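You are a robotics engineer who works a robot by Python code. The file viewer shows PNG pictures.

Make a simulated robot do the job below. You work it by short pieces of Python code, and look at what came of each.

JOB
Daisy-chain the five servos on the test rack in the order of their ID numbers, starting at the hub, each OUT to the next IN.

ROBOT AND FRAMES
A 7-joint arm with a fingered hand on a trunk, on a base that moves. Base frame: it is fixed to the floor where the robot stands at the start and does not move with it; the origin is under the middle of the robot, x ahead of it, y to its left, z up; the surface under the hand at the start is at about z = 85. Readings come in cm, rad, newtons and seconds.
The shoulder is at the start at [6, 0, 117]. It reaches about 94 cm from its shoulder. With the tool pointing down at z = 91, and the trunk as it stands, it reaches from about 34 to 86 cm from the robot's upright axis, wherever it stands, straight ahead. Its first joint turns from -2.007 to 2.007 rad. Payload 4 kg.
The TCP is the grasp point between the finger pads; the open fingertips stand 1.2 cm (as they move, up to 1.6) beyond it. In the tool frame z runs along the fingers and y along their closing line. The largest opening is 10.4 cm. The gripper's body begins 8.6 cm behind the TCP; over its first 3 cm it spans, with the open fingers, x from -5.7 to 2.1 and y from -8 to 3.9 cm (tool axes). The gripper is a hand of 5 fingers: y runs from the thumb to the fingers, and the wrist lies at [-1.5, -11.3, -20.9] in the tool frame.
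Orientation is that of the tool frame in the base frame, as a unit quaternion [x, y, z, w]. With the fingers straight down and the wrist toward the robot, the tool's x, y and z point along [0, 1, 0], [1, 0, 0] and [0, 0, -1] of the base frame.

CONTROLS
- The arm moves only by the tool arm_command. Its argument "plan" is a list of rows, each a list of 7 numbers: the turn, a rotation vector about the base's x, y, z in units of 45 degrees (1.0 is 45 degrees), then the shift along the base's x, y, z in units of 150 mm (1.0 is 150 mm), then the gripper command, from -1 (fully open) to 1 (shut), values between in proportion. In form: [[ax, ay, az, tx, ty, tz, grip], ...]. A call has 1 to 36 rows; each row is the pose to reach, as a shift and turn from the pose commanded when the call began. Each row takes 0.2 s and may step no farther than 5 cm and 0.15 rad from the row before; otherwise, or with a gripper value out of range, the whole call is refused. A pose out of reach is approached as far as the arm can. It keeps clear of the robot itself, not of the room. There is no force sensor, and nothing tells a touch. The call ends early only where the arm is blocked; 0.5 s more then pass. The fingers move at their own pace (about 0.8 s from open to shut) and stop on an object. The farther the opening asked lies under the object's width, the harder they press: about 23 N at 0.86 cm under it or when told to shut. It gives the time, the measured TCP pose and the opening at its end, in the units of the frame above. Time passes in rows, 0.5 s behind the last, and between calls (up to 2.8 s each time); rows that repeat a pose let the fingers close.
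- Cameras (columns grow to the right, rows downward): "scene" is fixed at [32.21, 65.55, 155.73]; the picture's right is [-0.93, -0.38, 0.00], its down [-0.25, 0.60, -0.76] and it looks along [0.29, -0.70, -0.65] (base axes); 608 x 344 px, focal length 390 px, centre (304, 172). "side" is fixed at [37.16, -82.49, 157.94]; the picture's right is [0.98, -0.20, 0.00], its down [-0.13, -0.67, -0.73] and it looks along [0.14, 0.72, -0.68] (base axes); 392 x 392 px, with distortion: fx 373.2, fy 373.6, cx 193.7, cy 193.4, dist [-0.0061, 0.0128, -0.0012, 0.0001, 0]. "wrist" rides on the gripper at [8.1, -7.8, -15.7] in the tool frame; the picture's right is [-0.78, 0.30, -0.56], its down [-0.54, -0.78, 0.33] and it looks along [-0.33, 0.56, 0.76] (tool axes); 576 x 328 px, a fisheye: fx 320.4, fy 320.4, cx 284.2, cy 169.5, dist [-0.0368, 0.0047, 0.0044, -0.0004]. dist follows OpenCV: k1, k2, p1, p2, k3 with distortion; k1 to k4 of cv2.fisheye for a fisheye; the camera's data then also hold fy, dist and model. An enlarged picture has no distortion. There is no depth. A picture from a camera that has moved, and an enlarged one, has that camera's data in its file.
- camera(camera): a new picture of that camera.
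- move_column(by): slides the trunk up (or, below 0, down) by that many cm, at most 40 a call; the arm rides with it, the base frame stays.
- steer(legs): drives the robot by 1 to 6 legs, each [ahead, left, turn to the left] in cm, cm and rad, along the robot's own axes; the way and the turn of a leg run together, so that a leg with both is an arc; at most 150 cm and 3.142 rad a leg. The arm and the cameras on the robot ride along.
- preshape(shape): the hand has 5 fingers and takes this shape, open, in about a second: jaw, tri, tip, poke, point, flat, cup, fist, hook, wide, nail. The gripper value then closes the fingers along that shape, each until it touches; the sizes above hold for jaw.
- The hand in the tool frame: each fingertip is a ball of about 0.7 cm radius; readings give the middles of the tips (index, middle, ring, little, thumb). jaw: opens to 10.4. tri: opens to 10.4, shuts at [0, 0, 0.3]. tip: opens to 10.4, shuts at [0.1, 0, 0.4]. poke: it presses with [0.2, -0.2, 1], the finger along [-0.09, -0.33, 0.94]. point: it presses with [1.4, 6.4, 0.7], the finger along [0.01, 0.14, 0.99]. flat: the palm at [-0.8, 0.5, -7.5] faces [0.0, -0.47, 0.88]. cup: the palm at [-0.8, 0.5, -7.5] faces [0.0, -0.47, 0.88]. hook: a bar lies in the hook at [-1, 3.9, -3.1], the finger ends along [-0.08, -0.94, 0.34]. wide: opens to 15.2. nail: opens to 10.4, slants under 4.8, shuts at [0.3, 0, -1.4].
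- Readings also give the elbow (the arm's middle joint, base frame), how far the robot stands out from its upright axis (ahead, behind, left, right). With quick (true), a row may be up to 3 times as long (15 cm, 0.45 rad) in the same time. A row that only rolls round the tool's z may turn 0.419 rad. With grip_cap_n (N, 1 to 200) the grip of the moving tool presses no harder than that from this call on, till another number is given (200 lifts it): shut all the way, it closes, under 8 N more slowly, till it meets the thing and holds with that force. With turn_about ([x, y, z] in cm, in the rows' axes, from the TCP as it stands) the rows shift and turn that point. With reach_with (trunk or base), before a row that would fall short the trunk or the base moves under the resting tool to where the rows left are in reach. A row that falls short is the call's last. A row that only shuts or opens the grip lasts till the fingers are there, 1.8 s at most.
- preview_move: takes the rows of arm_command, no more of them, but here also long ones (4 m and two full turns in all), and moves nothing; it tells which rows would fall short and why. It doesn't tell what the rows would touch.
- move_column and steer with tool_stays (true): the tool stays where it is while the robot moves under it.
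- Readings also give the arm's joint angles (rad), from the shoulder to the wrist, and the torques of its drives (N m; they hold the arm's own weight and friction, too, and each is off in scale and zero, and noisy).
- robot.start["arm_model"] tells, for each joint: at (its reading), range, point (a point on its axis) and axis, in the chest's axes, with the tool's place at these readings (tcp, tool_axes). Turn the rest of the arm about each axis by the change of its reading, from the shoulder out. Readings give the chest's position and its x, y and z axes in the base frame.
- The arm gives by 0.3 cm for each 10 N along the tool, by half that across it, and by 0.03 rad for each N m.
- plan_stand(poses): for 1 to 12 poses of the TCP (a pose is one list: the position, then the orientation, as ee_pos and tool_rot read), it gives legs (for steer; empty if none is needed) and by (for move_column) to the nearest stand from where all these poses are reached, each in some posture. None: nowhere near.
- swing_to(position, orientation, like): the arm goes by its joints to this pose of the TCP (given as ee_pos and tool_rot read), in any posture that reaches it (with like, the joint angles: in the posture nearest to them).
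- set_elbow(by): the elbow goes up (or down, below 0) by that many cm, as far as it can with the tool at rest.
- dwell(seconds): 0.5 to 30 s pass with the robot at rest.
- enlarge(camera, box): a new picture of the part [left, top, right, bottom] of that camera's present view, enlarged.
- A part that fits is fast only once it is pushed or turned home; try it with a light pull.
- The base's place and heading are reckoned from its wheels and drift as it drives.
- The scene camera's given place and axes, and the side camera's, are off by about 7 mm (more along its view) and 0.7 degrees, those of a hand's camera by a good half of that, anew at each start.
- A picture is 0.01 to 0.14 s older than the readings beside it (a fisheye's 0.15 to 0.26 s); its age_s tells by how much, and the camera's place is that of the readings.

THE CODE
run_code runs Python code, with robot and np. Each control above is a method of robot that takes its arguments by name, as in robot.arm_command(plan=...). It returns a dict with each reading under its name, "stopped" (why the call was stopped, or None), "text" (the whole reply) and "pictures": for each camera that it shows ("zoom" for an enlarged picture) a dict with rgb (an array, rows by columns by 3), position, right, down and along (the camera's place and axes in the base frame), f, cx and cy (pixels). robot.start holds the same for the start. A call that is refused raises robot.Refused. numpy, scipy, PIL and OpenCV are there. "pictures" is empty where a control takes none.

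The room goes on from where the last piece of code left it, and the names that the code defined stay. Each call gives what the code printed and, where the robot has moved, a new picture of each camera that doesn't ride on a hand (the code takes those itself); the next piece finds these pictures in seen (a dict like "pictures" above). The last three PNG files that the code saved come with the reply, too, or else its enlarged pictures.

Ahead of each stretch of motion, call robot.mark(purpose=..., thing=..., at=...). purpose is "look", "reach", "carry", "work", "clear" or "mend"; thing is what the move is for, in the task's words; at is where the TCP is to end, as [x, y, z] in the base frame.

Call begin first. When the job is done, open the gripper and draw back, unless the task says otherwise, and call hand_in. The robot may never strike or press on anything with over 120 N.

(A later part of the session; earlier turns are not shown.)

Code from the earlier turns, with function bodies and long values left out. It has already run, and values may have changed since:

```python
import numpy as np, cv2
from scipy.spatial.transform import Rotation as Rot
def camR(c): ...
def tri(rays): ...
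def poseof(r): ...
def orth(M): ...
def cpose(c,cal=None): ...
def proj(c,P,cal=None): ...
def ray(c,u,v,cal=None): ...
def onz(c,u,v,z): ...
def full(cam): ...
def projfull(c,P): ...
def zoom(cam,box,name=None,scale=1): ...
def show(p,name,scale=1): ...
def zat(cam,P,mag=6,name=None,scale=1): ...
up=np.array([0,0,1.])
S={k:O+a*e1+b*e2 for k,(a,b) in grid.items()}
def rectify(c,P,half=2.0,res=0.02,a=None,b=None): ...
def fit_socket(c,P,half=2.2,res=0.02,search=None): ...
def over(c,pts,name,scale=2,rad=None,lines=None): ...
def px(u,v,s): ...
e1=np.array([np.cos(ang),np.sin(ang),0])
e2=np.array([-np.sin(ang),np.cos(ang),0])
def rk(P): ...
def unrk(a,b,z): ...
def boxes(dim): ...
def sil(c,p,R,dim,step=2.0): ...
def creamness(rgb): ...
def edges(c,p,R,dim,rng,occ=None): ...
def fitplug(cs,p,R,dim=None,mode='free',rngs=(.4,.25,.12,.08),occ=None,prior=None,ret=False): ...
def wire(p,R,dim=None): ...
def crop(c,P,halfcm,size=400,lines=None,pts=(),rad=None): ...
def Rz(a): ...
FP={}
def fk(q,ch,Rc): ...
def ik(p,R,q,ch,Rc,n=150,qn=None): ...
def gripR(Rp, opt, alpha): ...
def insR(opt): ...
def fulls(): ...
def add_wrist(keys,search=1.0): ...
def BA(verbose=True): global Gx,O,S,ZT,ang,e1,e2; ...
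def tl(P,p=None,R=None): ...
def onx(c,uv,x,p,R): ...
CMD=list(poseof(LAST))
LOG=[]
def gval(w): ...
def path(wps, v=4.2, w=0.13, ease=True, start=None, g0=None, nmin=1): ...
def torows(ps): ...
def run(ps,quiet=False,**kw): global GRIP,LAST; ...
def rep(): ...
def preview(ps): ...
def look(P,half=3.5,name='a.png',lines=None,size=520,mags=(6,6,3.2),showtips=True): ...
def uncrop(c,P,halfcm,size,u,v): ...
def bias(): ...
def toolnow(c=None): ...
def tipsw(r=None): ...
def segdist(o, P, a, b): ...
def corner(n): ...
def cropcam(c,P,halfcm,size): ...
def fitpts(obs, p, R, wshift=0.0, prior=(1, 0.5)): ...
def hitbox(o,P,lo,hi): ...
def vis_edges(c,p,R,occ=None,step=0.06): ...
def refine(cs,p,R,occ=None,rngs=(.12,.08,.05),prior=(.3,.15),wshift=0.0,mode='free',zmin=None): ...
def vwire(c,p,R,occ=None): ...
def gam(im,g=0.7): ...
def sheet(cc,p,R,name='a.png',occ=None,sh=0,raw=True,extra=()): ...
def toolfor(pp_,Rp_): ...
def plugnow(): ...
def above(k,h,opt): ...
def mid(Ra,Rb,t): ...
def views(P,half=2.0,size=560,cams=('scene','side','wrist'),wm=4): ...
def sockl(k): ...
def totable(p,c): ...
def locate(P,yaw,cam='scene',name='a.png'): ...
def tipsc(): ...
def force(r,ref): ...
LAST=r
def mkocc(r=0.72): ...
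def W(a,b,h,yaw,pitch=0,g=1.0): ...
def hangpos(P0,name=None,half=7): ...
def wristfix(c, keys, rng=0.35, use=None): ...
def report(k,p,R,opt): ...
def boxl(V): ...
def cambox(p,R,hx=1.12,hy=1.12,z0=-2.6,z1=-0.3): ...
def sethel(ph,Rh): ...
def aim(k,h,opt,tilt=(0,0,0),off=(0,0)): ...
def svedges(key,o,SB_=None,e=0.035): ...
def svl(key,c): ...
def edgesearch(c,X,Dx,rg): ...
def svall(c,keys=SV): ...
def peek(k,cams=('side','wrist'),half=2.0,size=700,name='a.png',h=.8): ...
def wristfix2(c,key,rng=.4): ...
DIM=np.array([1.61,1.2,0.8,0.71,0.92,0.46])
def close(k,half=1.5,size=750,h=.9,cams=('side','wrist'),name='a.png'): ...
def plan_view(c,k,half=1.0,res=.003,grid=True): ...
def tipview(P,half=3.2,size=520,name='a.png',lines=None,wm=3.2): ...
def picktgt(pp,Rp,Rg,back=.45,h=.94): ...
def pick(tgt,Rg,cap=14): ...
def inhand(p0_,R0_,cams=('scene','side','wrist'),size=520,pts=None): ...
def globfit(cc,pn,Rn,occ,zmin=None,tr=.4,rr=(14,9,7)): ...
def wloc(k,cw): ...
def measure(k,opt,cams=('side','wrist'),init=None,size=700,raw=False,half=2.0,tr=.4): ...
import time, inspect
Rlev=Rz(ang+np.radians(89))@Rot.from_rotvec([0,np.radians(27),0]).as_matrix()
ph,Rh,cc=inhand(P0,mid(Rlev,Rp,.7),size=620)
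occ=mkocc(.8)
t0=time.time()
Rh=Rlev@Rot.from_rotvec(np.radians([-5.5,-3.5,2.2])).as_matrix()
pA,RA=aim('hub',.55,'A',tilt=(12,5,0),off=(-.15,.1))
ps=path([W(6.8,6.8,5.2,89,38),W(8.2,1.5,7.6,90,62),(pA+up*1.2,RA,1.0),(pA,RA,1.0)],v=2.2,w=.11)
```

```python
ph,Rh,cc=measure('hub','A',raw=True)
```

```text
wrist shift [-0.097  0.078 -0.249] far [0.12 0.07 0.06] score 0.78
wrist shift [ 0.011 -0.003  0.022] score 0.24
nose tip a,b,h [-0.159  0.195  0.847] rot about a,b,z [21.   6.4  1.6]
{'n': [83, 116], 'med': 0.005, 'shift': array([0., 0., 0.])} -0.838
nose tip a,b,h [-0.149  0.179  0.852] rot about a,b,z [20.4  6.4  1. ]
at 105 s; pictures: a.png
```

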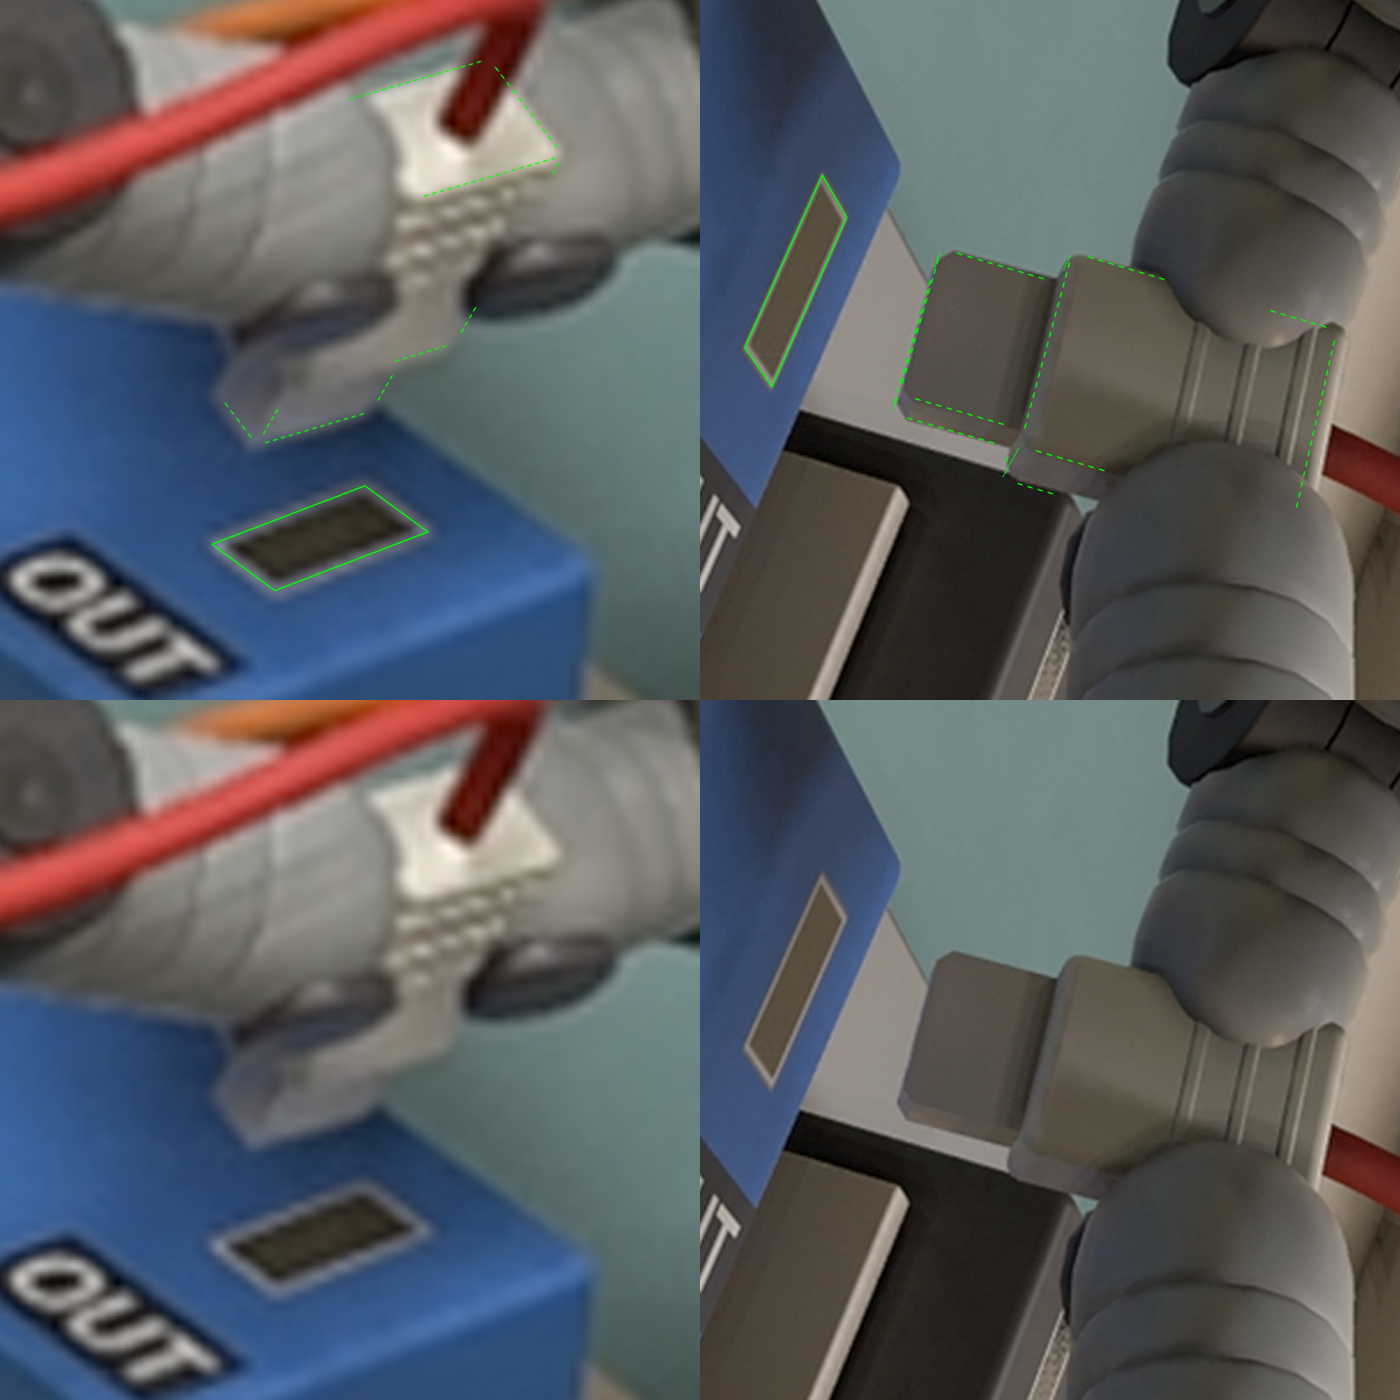

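```python
sethel(ph,Rh)
pA,RA=aim('hub',.28,'A',tilt=(11,5,0),off=(-.1,.1))
print(rk(cambox(pA,RA)).min(0),'beta',np.degrees(np.arccos(-RA[2,2])))
robot.mark(purpose='work',thing='plug the red cable into the hub OUT socket',at=[float(x) for x in pA])
pm,Rm=aim('hub',.6,'A',tilt=(14,5.5,.3),off=(-.12,.13))
run([(pm,Rm,1.0),(pA,RA,1.0)])
```

```text
[ 1.398 13.929 90.922] beta 56.33969454884137
t 105.8 tcp [ 9.149 -4.217 90.11 ] err [0.024 0.035 0.017] rot [-0.21 -0.29  0.08] w 0.36 tips [0.59, 0.69, -1.47] [0.21, -1.23, -1.44] 
 q [-1.105, 1.693, -1.314, 1.422, 0.525, 0.613, 0.161] tau [-0.53, -22.15, -10.85, 0.91, -0.97, -0.07, 0.1] elbow [-32.  25. 113.]
["joints allow a turn about the tool's z of: [0.175, -2.269]"]
at 106 s; pictures: scene, side
```

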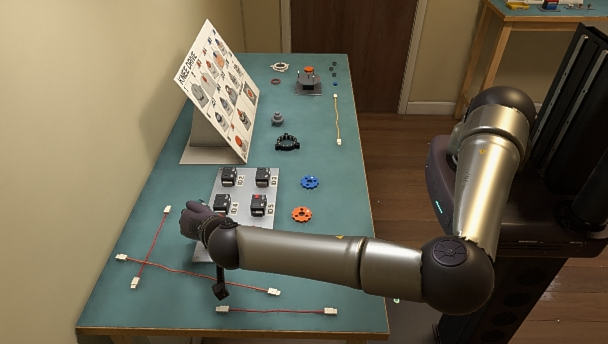

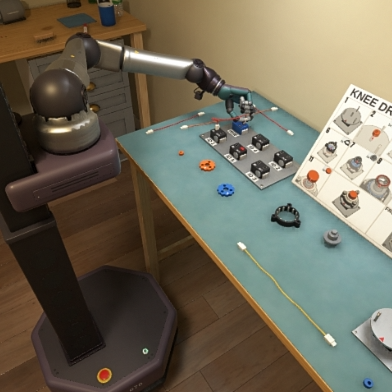

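```python
ph,Rh,cc=measure('hub','A',raw=True,half=1.7,tr=.25); REF=LAST
```

```text
wrist shift [-0.181 -0.031 -0.149] far [0.11 0.05 0.16] score 0.85
wrist shift [0.025 0.008 0.048] score -0.19
nose tip a,b,h [-0.139  0.142  0.179] rot about a,b,z [10.2  6.5  1.9]
{'n': [85, 114], 'med': 0.005, 'shift': array([0., 0., 0.])} -0.858
nose tip a,b,h [-0.142  0.151  0.178] rot about a,b,z [10.4  6.3  1.5]
at 106 s; pictures: a.png
```

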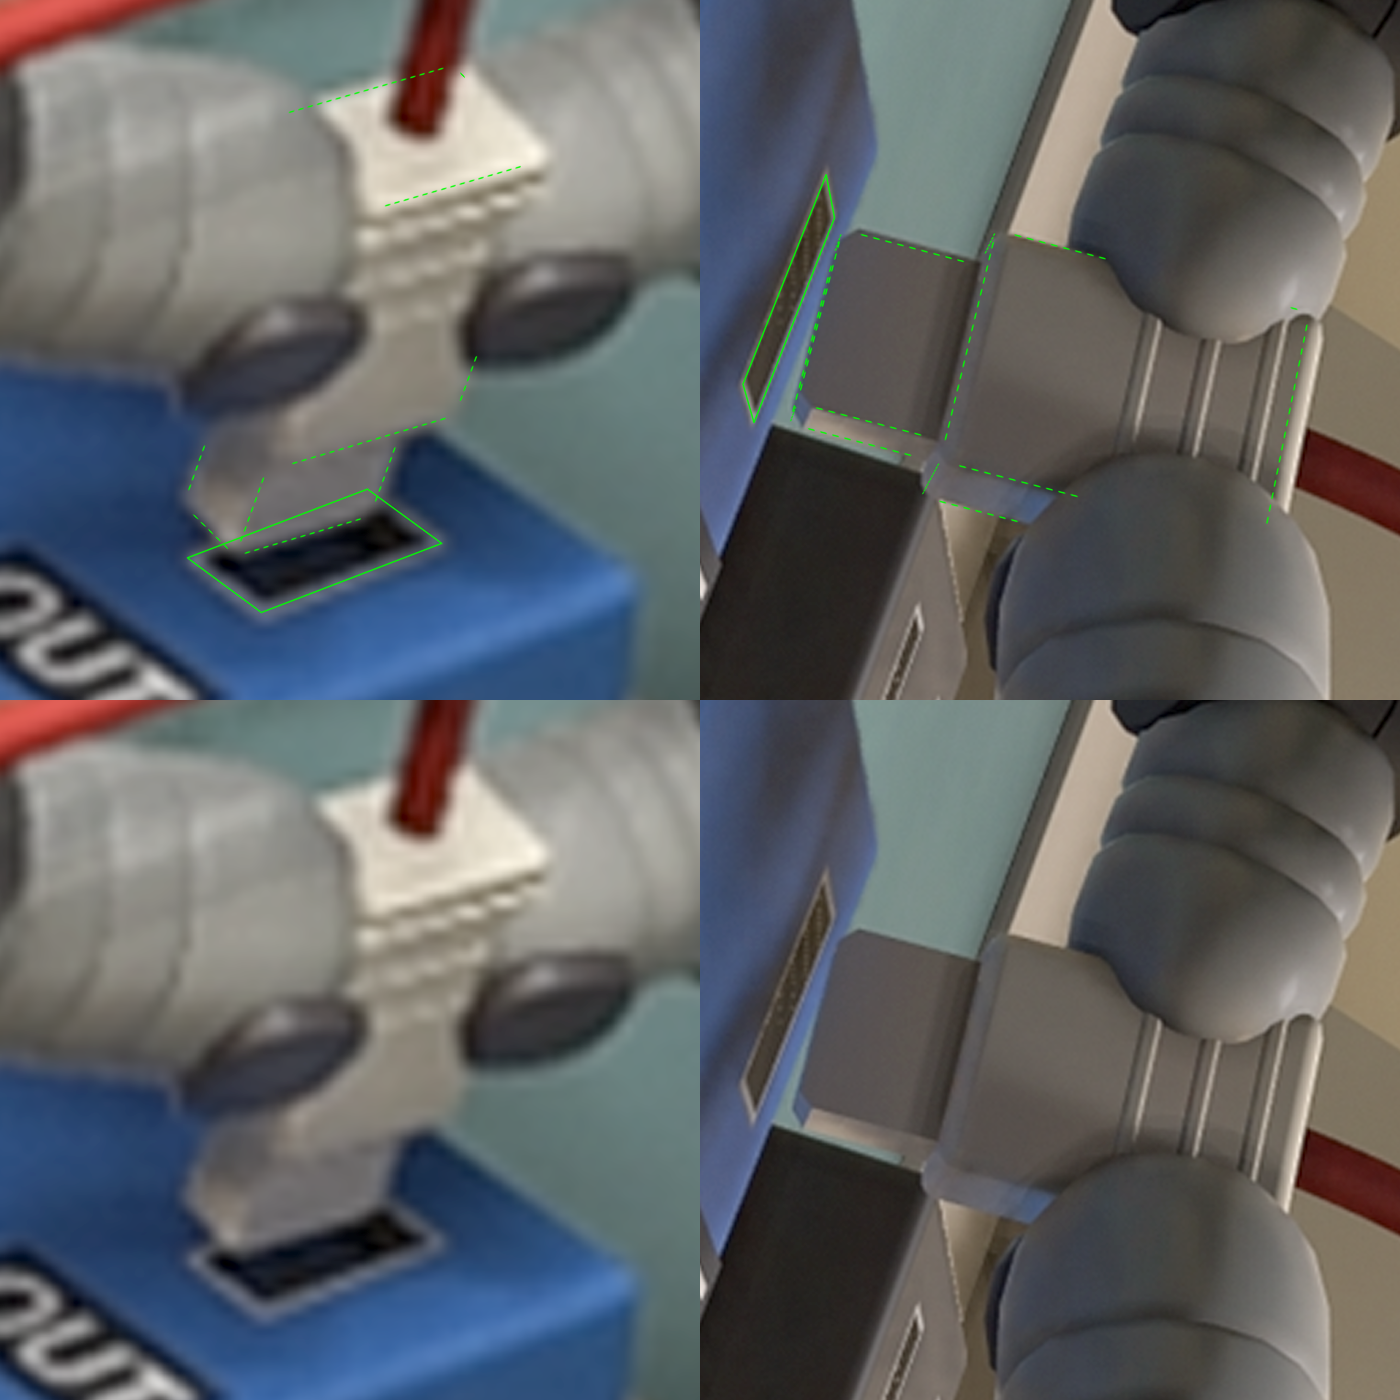

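```python
sethel(ph,Rh)
def seq(k,steps,opt='A'): return [(*aim(k,h,opt,tilt=t,off=(a,b)),1.0) for a,b,h,t in steps]
run(seq('hub',[(-.10,.11,0.0,(10,5.5,.7)),(-.02,.02,-.11,(10,5,0)),(.06,-.08,-.2,(9.5,4.5,0))]))
print(force(LAST,REF))
```

```text
t 106.6 tcp [ 9.177 -4.421 89.87 ] err [-0.063  0.046  0.118] rot [ 0.11 -0.06 -0.02] w 0.39 tips [0.6, 0.69, -1.44] [0.12, -1.15, -1.53] 
 q [-1.103, 1.735, -1.347, 1.401, 0.546, 0.649, 0.197] tau [-0.51, -21.61, -9.88, 0.49, -0.57, -0.09, 0.1] elbow [-32.  25. 111.]
["joints allow a turn about the tool's z of: [0.0, -2.269]"]
[-0.6 -0.   2.3]
at 107 s; pictures: scene, side
```

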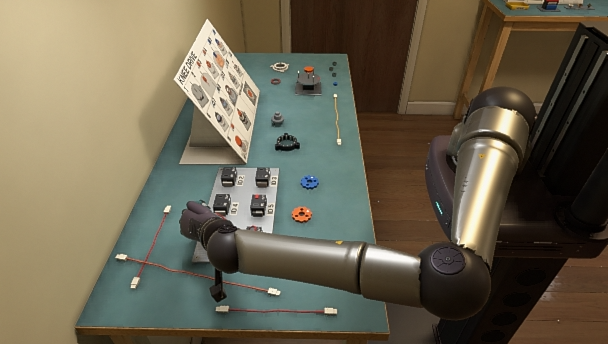

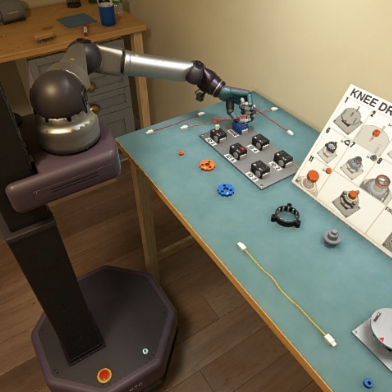

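```python
pn,Rn=plugnow()
ph,Rh,cc=measure('hub','A',raw=True,half=1.7,tr=.25,init=(pn+up*.1,Rn))
```

```text
wrist shift [ 0.007  0.037 -0.208] far [ 0.05  0.05 -0.06] score 0.9
wrist shift [-0.051 -0.056  0.083] score -0.04
nose tip a,b,h [-0.031  0.068 -0.132] rot about a,b,z [12.6  6.5  3.1]
{'n': [64, 80], 'med': 0.007, 'shift': array([0., 0., 0.])} -0.851
nose tip a,b,h [-0.035  0.06  -0.117] rot about a,b,z [12.6  6.2  2.3]
at 107 s; pictures: a.png
```

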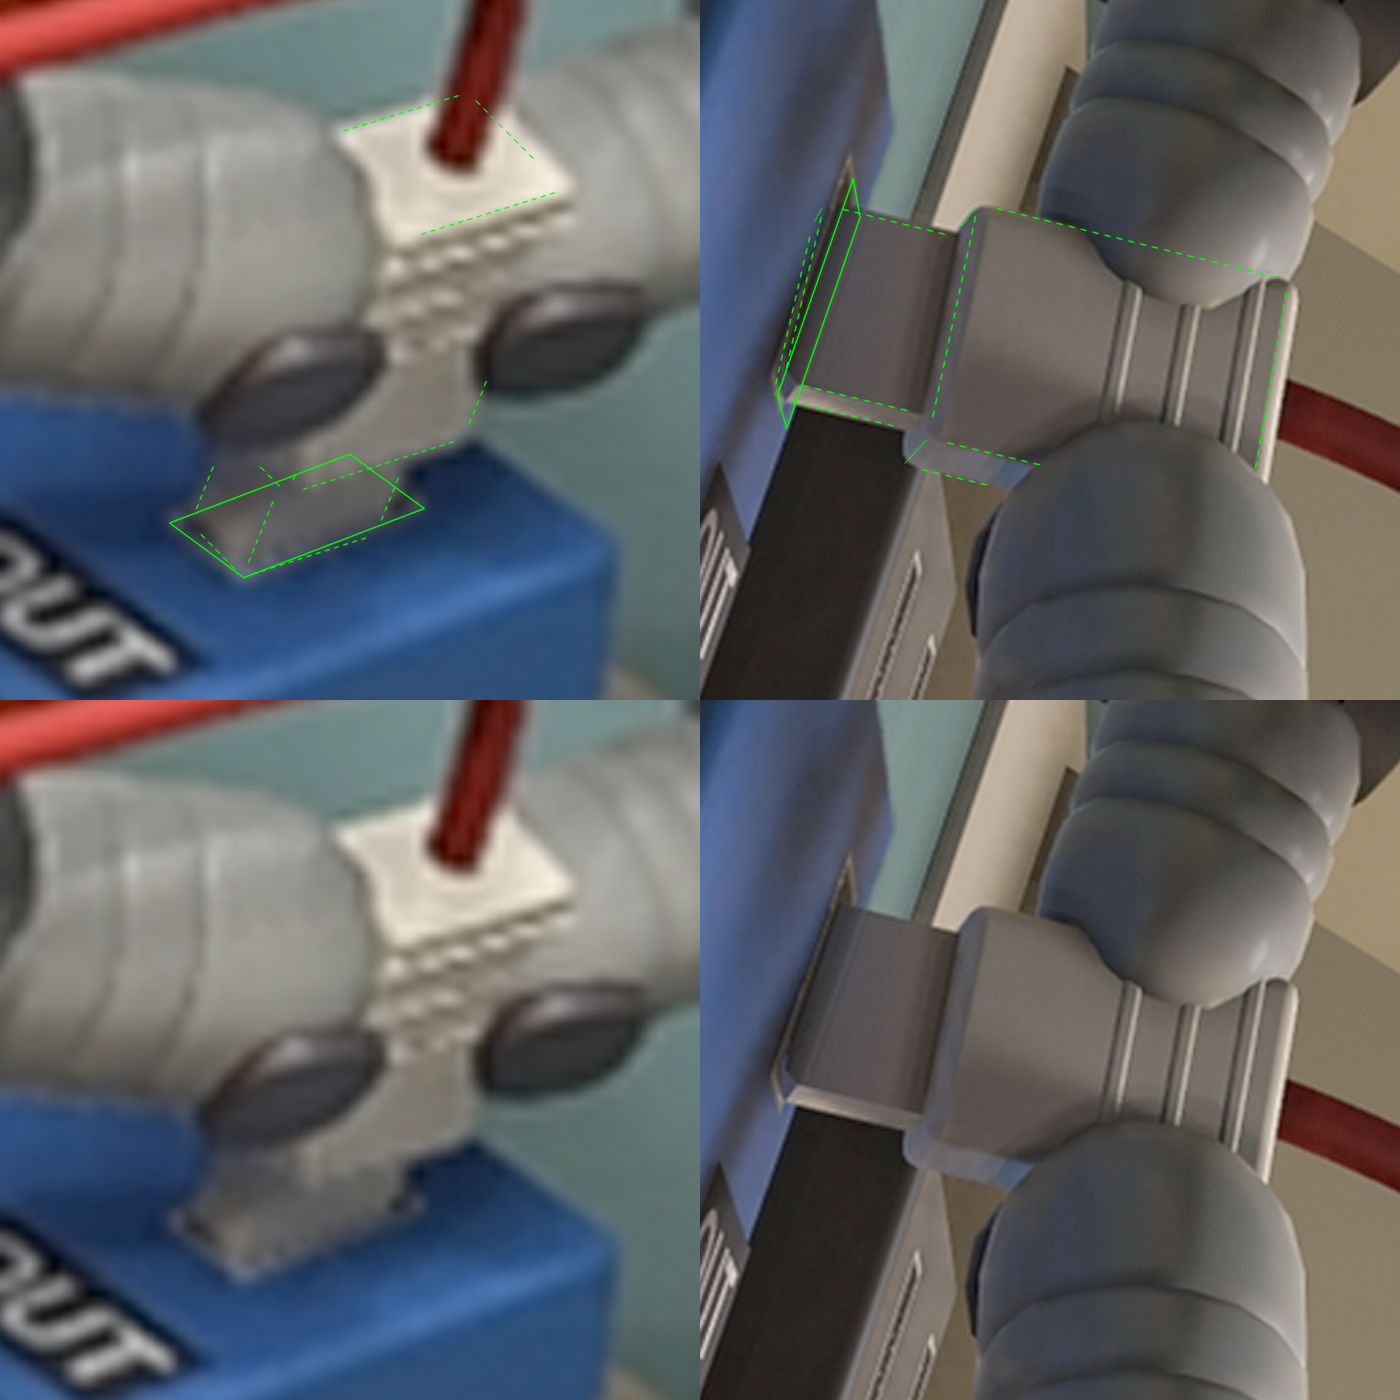

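```python
sethel(ph,Rh)
ps=seq('hub',[(-.02,.05,-.24,(9.5,3.5,1.2)),(-.01,.07,-.40,(6.5,1,.3)),(-.04,.15,-.57,(5.5,0,0)),(-.06,.19,-.75,(5.5,0,0))])
print(rk(cambox(*ps[-1][:2])).min(0))
run(ps); print(force(LAST,REF))
```

```text
[ 2.75  14.427 86.848]
t 108.3 tcp [ 9.095 -4.218 89.82 ] err [ 0.108 -0.041  0.454] rot [-0.19 -0.3   0.36] w 0.36 tips [0.69, 0.62, -1.37] [-0.02, -1.08, -1.59] 
 q [-1.115, 1.778, -1.295, 1.337, 0.216, 0.716, 0.564] tau [-1.87, -20.33, -3.99, -0.18, 0.84, 0.34, 0.16] elbow [-32.  25. 110.]
["joints allow a turn about the tool's z of: [0.0, -2.443]"]
[ 5.7 -2.9 10.3]
at 108 s; pictures: scene, side
```

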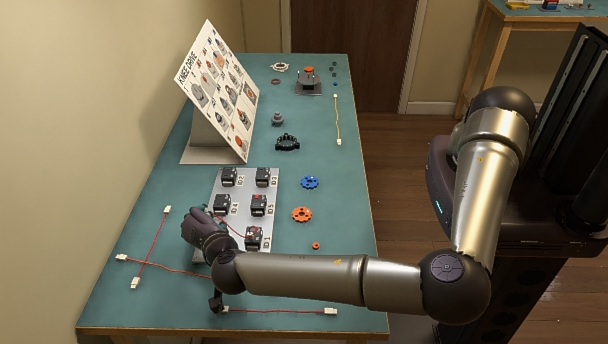

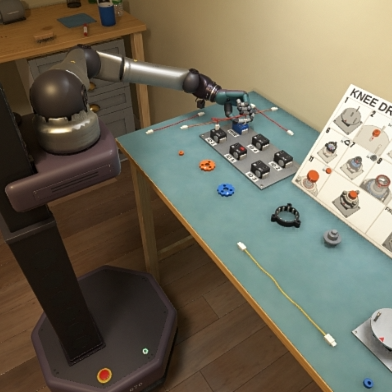

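```python
ph,Rh,cc=measure('hub','A',raw=True,half=1.7,tr=.25,init=above('hub',-.35,'A'))
```

```text
wrist shift [-0.057 -0.018 -0.164] far [-0.   -0.    0.02] score 0.9
nose tip a,b,h [-0.056 -0.056 -0.159] rot about a,b,z [4.3 5.7 0.6]
{'n': [73, 78], 'med': 0.005, 'shift': array([0., 0., 0.])} -0.777
nose tip a,b,h [-0.064 -0.06  -0.138] rot about a,b,z [ 4.7  6.5 -1.3]
at 108 s; pictures: a.png
```

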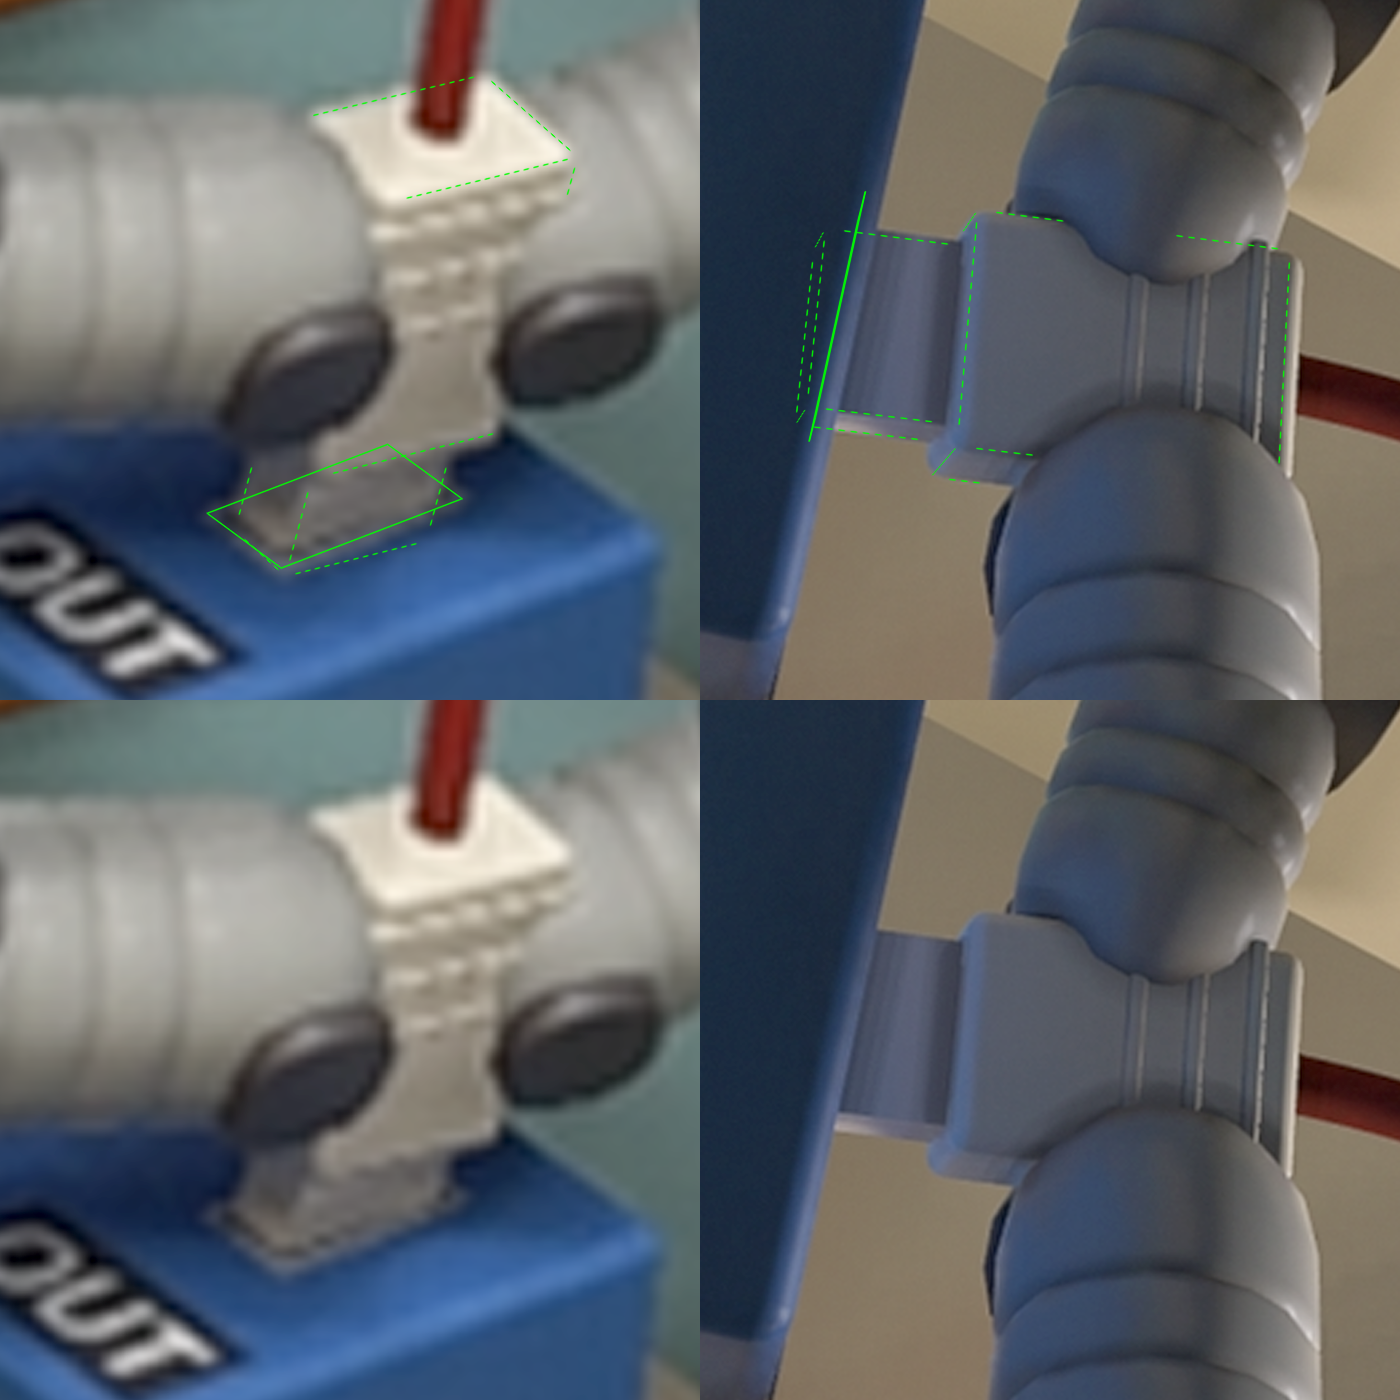

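```python
def rel(steps,g=1.0):
    p0_,R0_=CMD[0].copy(),CMD[1].copy()
    return [(p0_+a*e1+b*e2+h*up,R0_,g) for a,b,h in steps]
run(rel([(-.12,.07,-.08),(-.22,.12,-.3),(-.27,.13,-.6),(-.3,.13,-.9)]),grip_cap_n=200); print(force(LAST,REF))
```

```text
t 109.4 tcp [ 8.818 -4.131 89.09 ] err [ 0.131 -0.084  0.624] rot [-0.12 -0.37  0.41] w 0.32 tips [0.42, 0.7, -1.33] [-0.03, -0.98, -1.63] 
 q [-1.121, 1.792, -1.29, 1.332, 0.218, 0.719, 0.581] tau [-2.14, -17.89, -0.48, -0.17, 1.85, 0.51, 0.21] elbow [-32.  25. 109.]
["joints allow a turn about the tool's z of: [0.0, -2.443]"]
[ 8.7 -2.9 16.4]
at 109 s; pictures: scene, side
```

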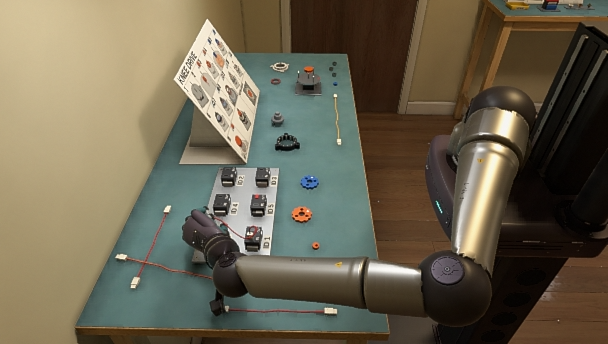

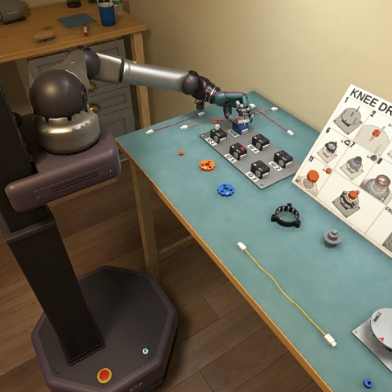

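```python
cc=peek('hub',half=1.7)
```

```text
at 109 s; pictures: a.png
```

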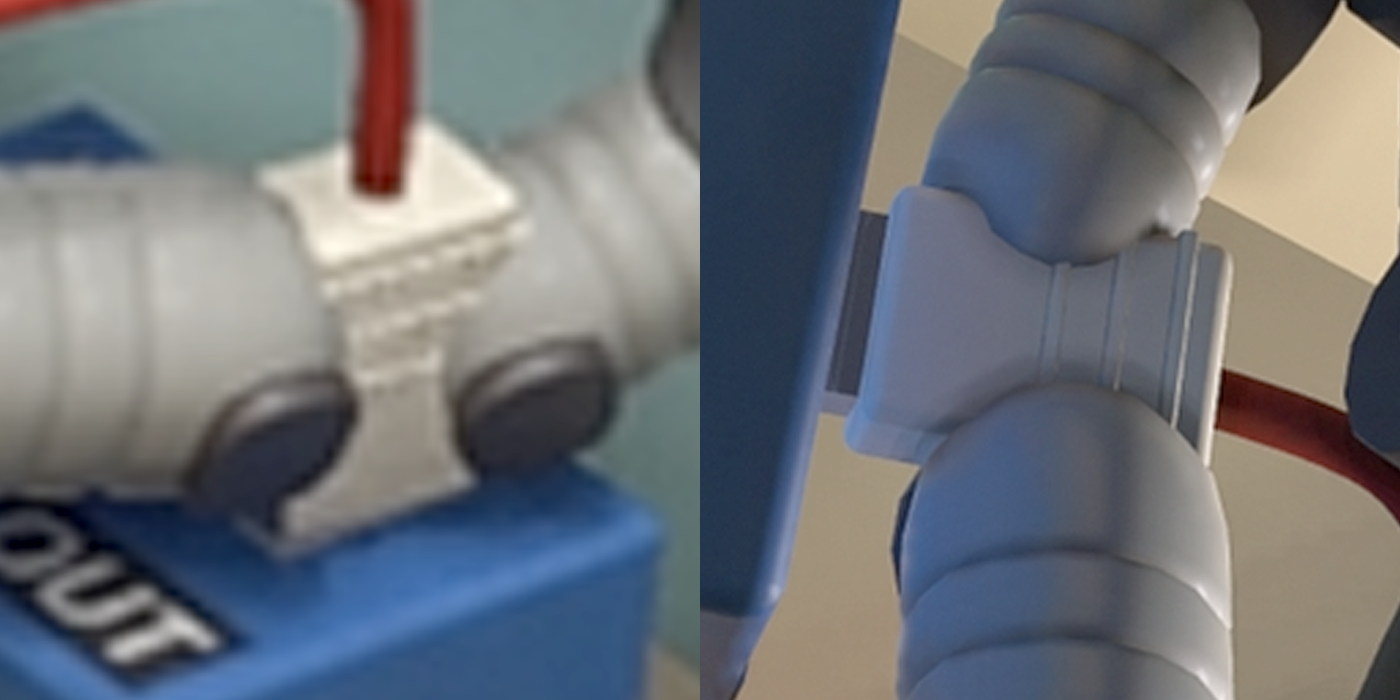

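```python
run(rel([(-.02,.01,-.18),(-.04,.02,-.36)])); print(force(LAST,REF))
```

```text
t 110.0 tcp [ 8.879 -4.112 89.   ] err [ 0.232 -0.085  0.894] rot [-0.22 -0.49  0.37] w 0.3 tips [0.42, 0.7, -1.33] [-0.19, -0.91, -1.64] 
 q [-1.119, 1.796, -1.292, 1.326, 0.218, 0.723, 0.585] tau [-1.81, -16.3, 2.63, -1.17, 2.86, 0.17, 0.28] elbow [-32.  25. 109.]
["joints allow a turn about the tool's z of: [0.0, -2.443]"]
[ 7.9 -2.5 23.1]
at 110 s; pictures: scene, side
```

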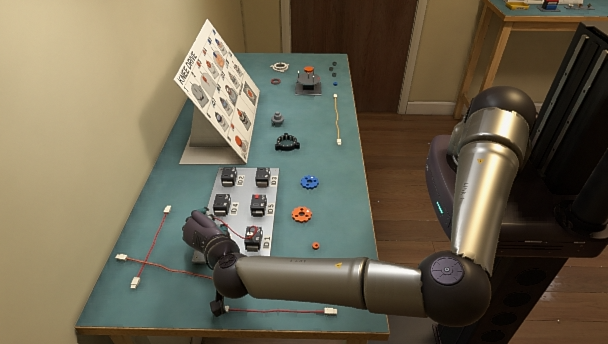

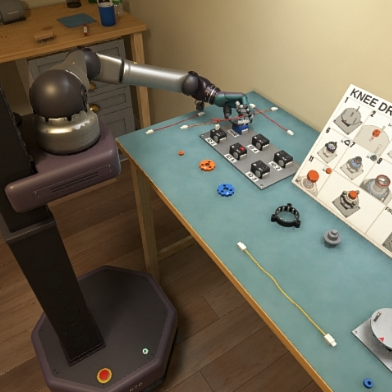

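```python
cc=peek('hub',half=1.7)
```

```text
at 110 s; pictures: a.png
```

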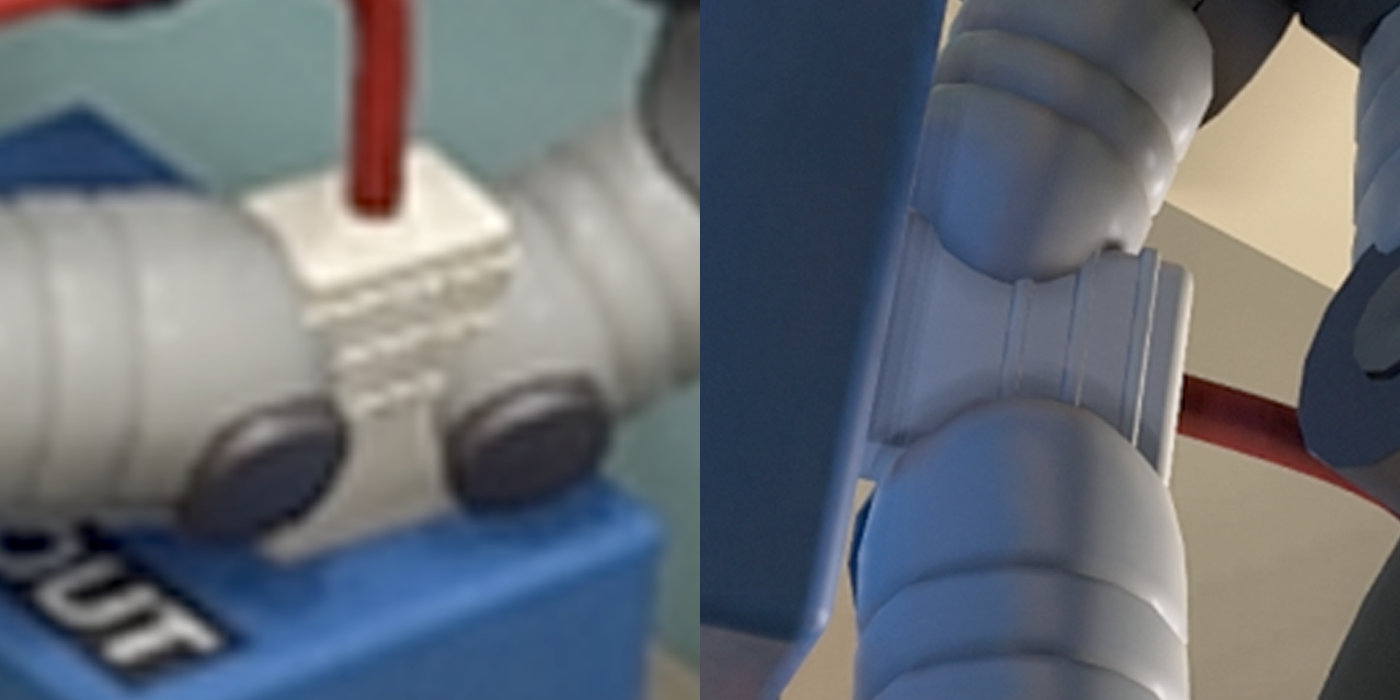

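```python
def homeview(ks,cams=('side',),half=1.8,size=520,name='a.png'):
    fulls(); ims=[]
    for k in ks:
        for cam in cams:
            c=cropcam(zat(cam,S[k]+up*.8,6),S[k]+up*.8,half,size); p_,R_=above(k,-DIM[3],'A')
            ims.append(over(dict(c,rgb=gam(c['rgb'])),(),None,1,None,vwire(c,p_,R_,None)))
    show(np.hstack(ims),name)
homeview(['hub','1in'],size=700)
po,Ro=FP['orangeb']
cc=views(po,3,600,cams=('scene','side'))
show(np.hstack([over(dict(c,rgb=gam(c['rgb'])),(),None,1,None,wire(po,Ro)) for c in cc]),'b.png')
```

```text
at 110 s; pictures: a.png, b.png
```

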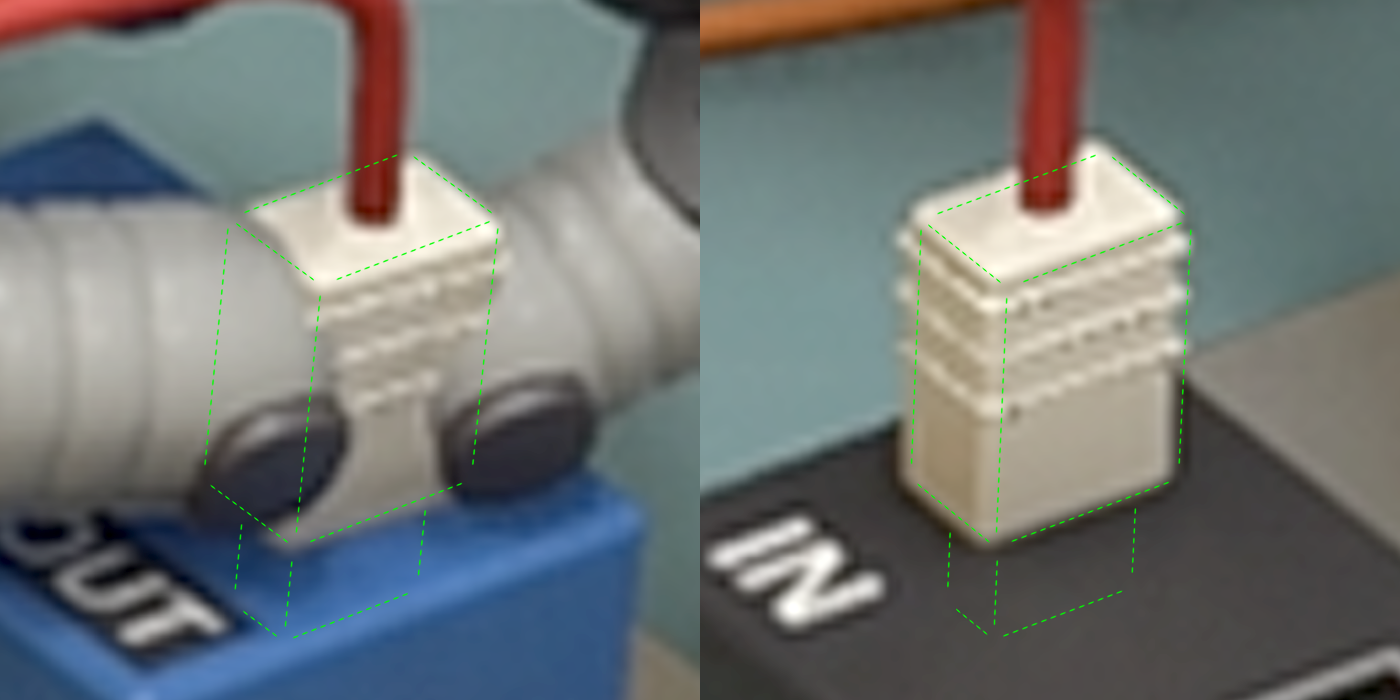

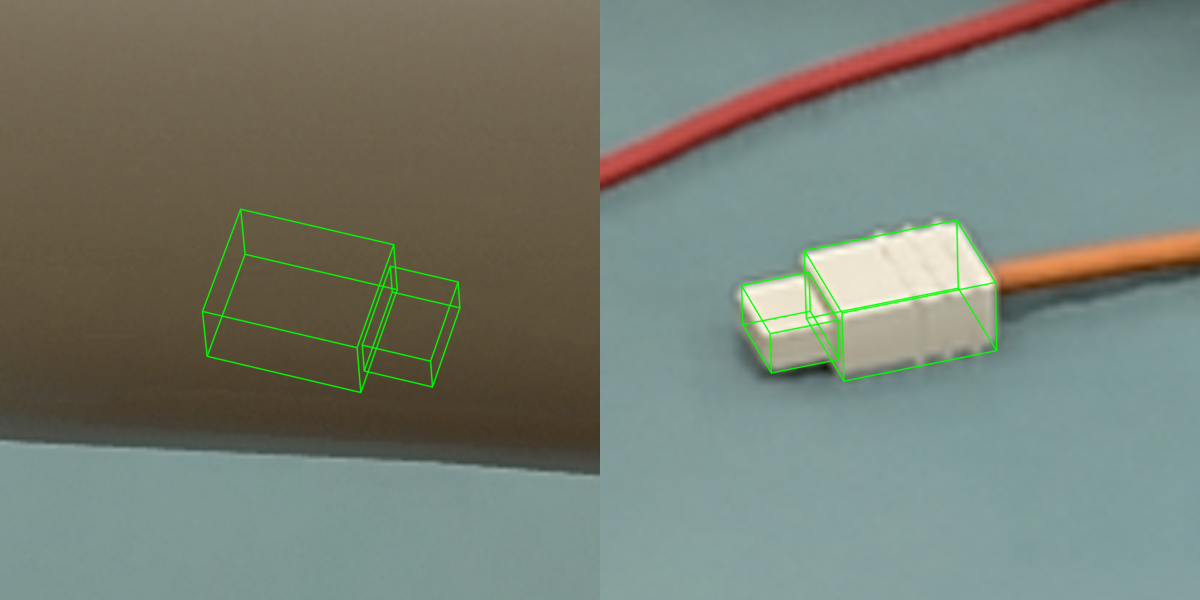

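```python
robot.mark(purpose='work',thing='light pull on the plug in the hub',at=[float(x) for x in CMD[0]+up*1.1])
run(rel([(.15,-.06,.55),(.28,-.1,1.12)])); print(force(LAST,REF))
pp,Rp=FP['orangeb']; pp,Rp=locate(pp,np.arctan2(Rp[1,0],Rp[0,0]),cam='side',name=None)
Rg=gripR(Rp,'A',30); g,tgt=picktgt(pp,Rp,Rg,.45,.92)
g2=gval(2.3); p0_,R0_=CMD[0].copy(),CMD[1].copy()
ps=path([(p0_+3*e2+2.0*up,R0_,g2),(unrk(6,5.5,ZT+11),mid(R0_,Rg,.25),g2),(unrk(-2,10.5,ZT+9),mid(R0_,Rg,.8),g2),(tgt+up*2.2,Rg,g2)],v=3.5,w=.13,g0=g2)
print(len(ps)); preview(ps)
for p_,R_,_ in ps: print(rk(p_).round(1),rk(cambox(p_,R_)).min(0).round(1),rk(p_+R_@[-1.5,-11.3,-20.9]).round(1))
```

```text
t 110.8 tcp [ 8.894 -4.128 89.19 ] err [-0.033 -0.002 -0.036] rot [-0.08 -0.07  0.43] w 0.28 tips [0.42, 0.7, -1.33] [0.01, -1.11, -1.71] 
 q [-1.117, 1.785, -1.288, 1.333, 0.216, 0.716, 0.572] tau [-1.35, -23.23, -10.05, 1.12, -0.87, 0.22, 0.05] elbow [-32.  25. 110.]
["joints allow a turn about the tool's z of: [0.0, -2.443]"]
[ 3.2 -1.9 -0.8]
plug [-5.633 11.154 85.377] yaw -192.6 {'n': [196], 'med': 0.011, 'shift': array([0., 0., 0.])}
20
every row is in reach
fingertips at the last pose, as now bent (base frame): [[55.6, 27.1, 88.2], [59.0, 26.7, 91.4], [60.7, 26.8, 91.2], [62.0, 26.8, 91.0], [56.3, 25.4, 88.2]]
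[ 9.  -2.5 90.3] [ 2.8 16.1 87.8] [ 0.2 17.6 99.6]
[ 8.7 -0.1 92. ] [ 1.7 18.3 90.5] [ -0.5  19.3 102.3]
[ 8.2  1.7 93.5] [-0.3 19.7 93.8] [ -1.7  19.5 105.9]
[ 7.5  3.4 94.8] [-2.2 20.5 97. ] [ -2.7  19.3 109.1]
[ 6.8  4.7 95.7] [-4.1 20.8 99.8] [ -3.7  18.6 111.9]
[ 5.9  5.6 96. ] [ -5.8  20.4 102. ] [ -4.4  17.4 113.9]
[ 5.1  6.2 96. ] [ -7.2  19.6 103.8] [ -4.9  15.8 115.3]
[ 4.3  6.9 95.9] [ -8.5  18.7 105.6] [ -5.1  14.2 116.5]
[ 3.5  7.4 95.8] [ -9.4  17.5 107.1] [ -5.1  12.4 117.4]
[ 2.7  8.  95.6] [-10.1  16.2 108.6] [ -4.8  10.6 118.1]
[ 1.9  8.5 95.5] [-10.5  14.8 109.8] [ -4.3   8.8 118.4]
[ 1.1  9.  95.2] [-10.8  13.3 110.8] [ -3.7   7.  118.5]
[ 0.3  9.4 95. ] [-10.8  11.7 111.4] [ -2.8   5.3 118.2]
[-0.5  9.9 94.6] [-10.6  10.  111.8] [ -1.9   3.6 117.6]
[-1.4 10.2 94.3] [-10.2   8.2 111.9] [ -0.9   2.2 116.7]
[-2.3 10.6 93.8] [ -9.8   6.4 111.7] [  0.1   0.8 115.4]
[-3.3 10.9 92.3] [ -9.3   4.7 110.3] [  1.1  -0.4 112.8]
[-4.3 11.  90. ] [ -8.7   3.  107.8] [  2.1  -1.4 109.2]
[-5.2 11.1 87.9] [ -8.2   1.6 105.3] [  2.9  -2.1 106. ]
[-5.7 11.2 86.7] [ -7.9   0.9 103.9] [  3.3  -2.4 104.1]
at 111 s; pictures: scene, side, 675_zoom.png
```

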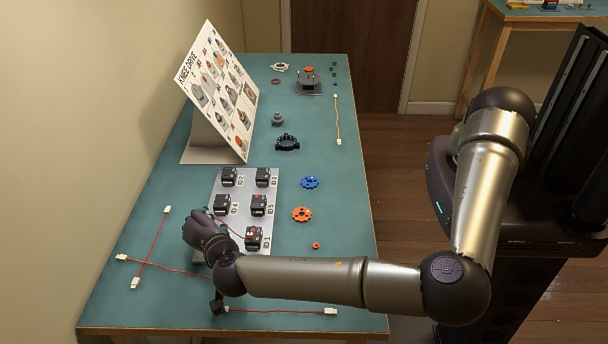

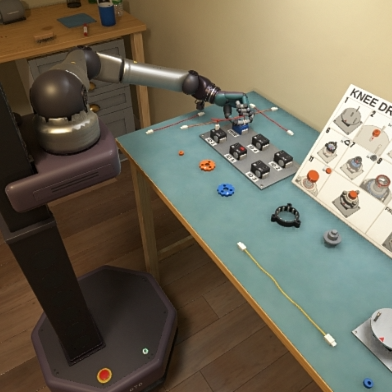

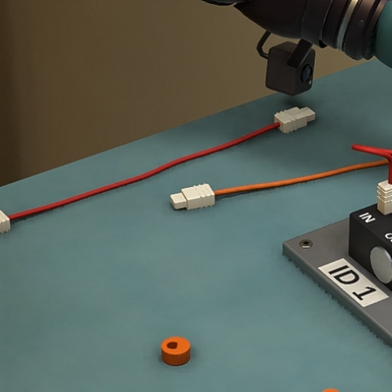

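```python
run(rel([(0,0,.22)])); print(force(LAST,REF))
p0_,R0_=CMD[0].copy(),CMD[1].copy()
robot.mark(purpose='clear',thing='plug in the hub',at=[float(x) for x in p0_+3*e2+2*up])
run([(p0_,R0_,g2),(p0_+.8*e2+.5*up,R0_,g2)],quiet=True)
robot.mark(purpose='reach',thing='orange cable plug',at=[float(x) for x in tgt])
ps=path([(p0_+3*e2+2.0*up,R0_,g2),(unrk(6,5.5,ZT+10),mid(R0_,Rg,.25),g2),(unrk(-2,10.5,ZT+8),mid(R0_,Rg,.8),g2),(tgt+up*1.6,Rg,g2)],v=3.5,w=.135,g0=g2)
run(ps)
```

```text
t 111.5 tcp [ 8.946 -4.159 89.37 ] err [ 0.019 -0.033 -0.076] rot [-0.2  -0.16  0.27] w 0.23 tips [0.43, 0.61, -1.43] [0.04, -1.09, -1.5] 
 q [-1.119, 1.784, -1.29, 1.337, 0.216, 0.717, 0.569] tau [-0.69, -25.2, -13.2, 1.74, -1.96, 0.48, -0.07] elbow [-32.  25. 110.]
["joints allow a turn about the tool's z of: [0.0, -2.443]"]
[ 1.8 -1.2 -7. ]
t 117.5 tcp [-5.715 10.989 86.2  ] err [-0.04  -0.175  0.058] rot [0.   0.11 0.07] w 2.51 tips [0.23, 2.0, -1.43] [0.2, -1.98, -1.51] 
 q [0.22, 1.155, 0.424, 1.456, 0.456, 0.934, -1.499] tau [0.12, -23.83, 4.72, -2.79, 0.67, 0.57, 0.05] elbow [-16. -13. 131.]
["joints allow a turn about the tool's z of: [3.665, -1.571]"]
at 117 s; pictures: scene, side
```

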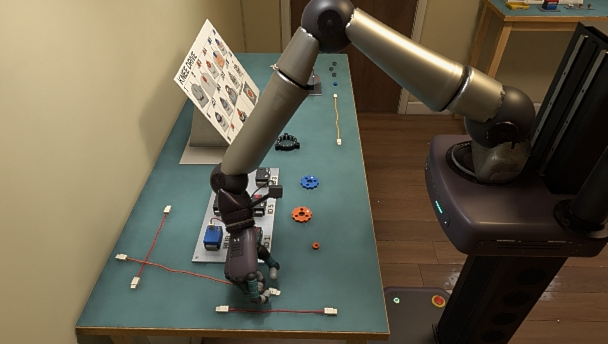

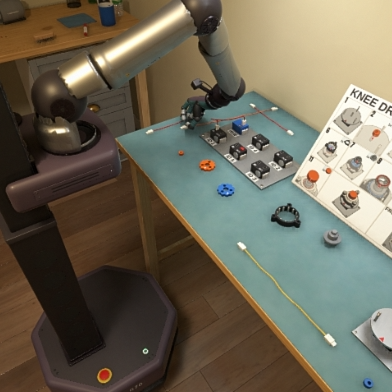

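```python
homeview(['hub','1in'],size=500,name='b.png')
cc=tipview(pp+up*.8,4.5,640,lines=wire(pp,Rp),wm=2.2)
```

```text
tips [[-4.736 13.003 87.495]
 [-5.539  9.104 87.55 ]]
at 117 s; pictures: b.png, a.png
```

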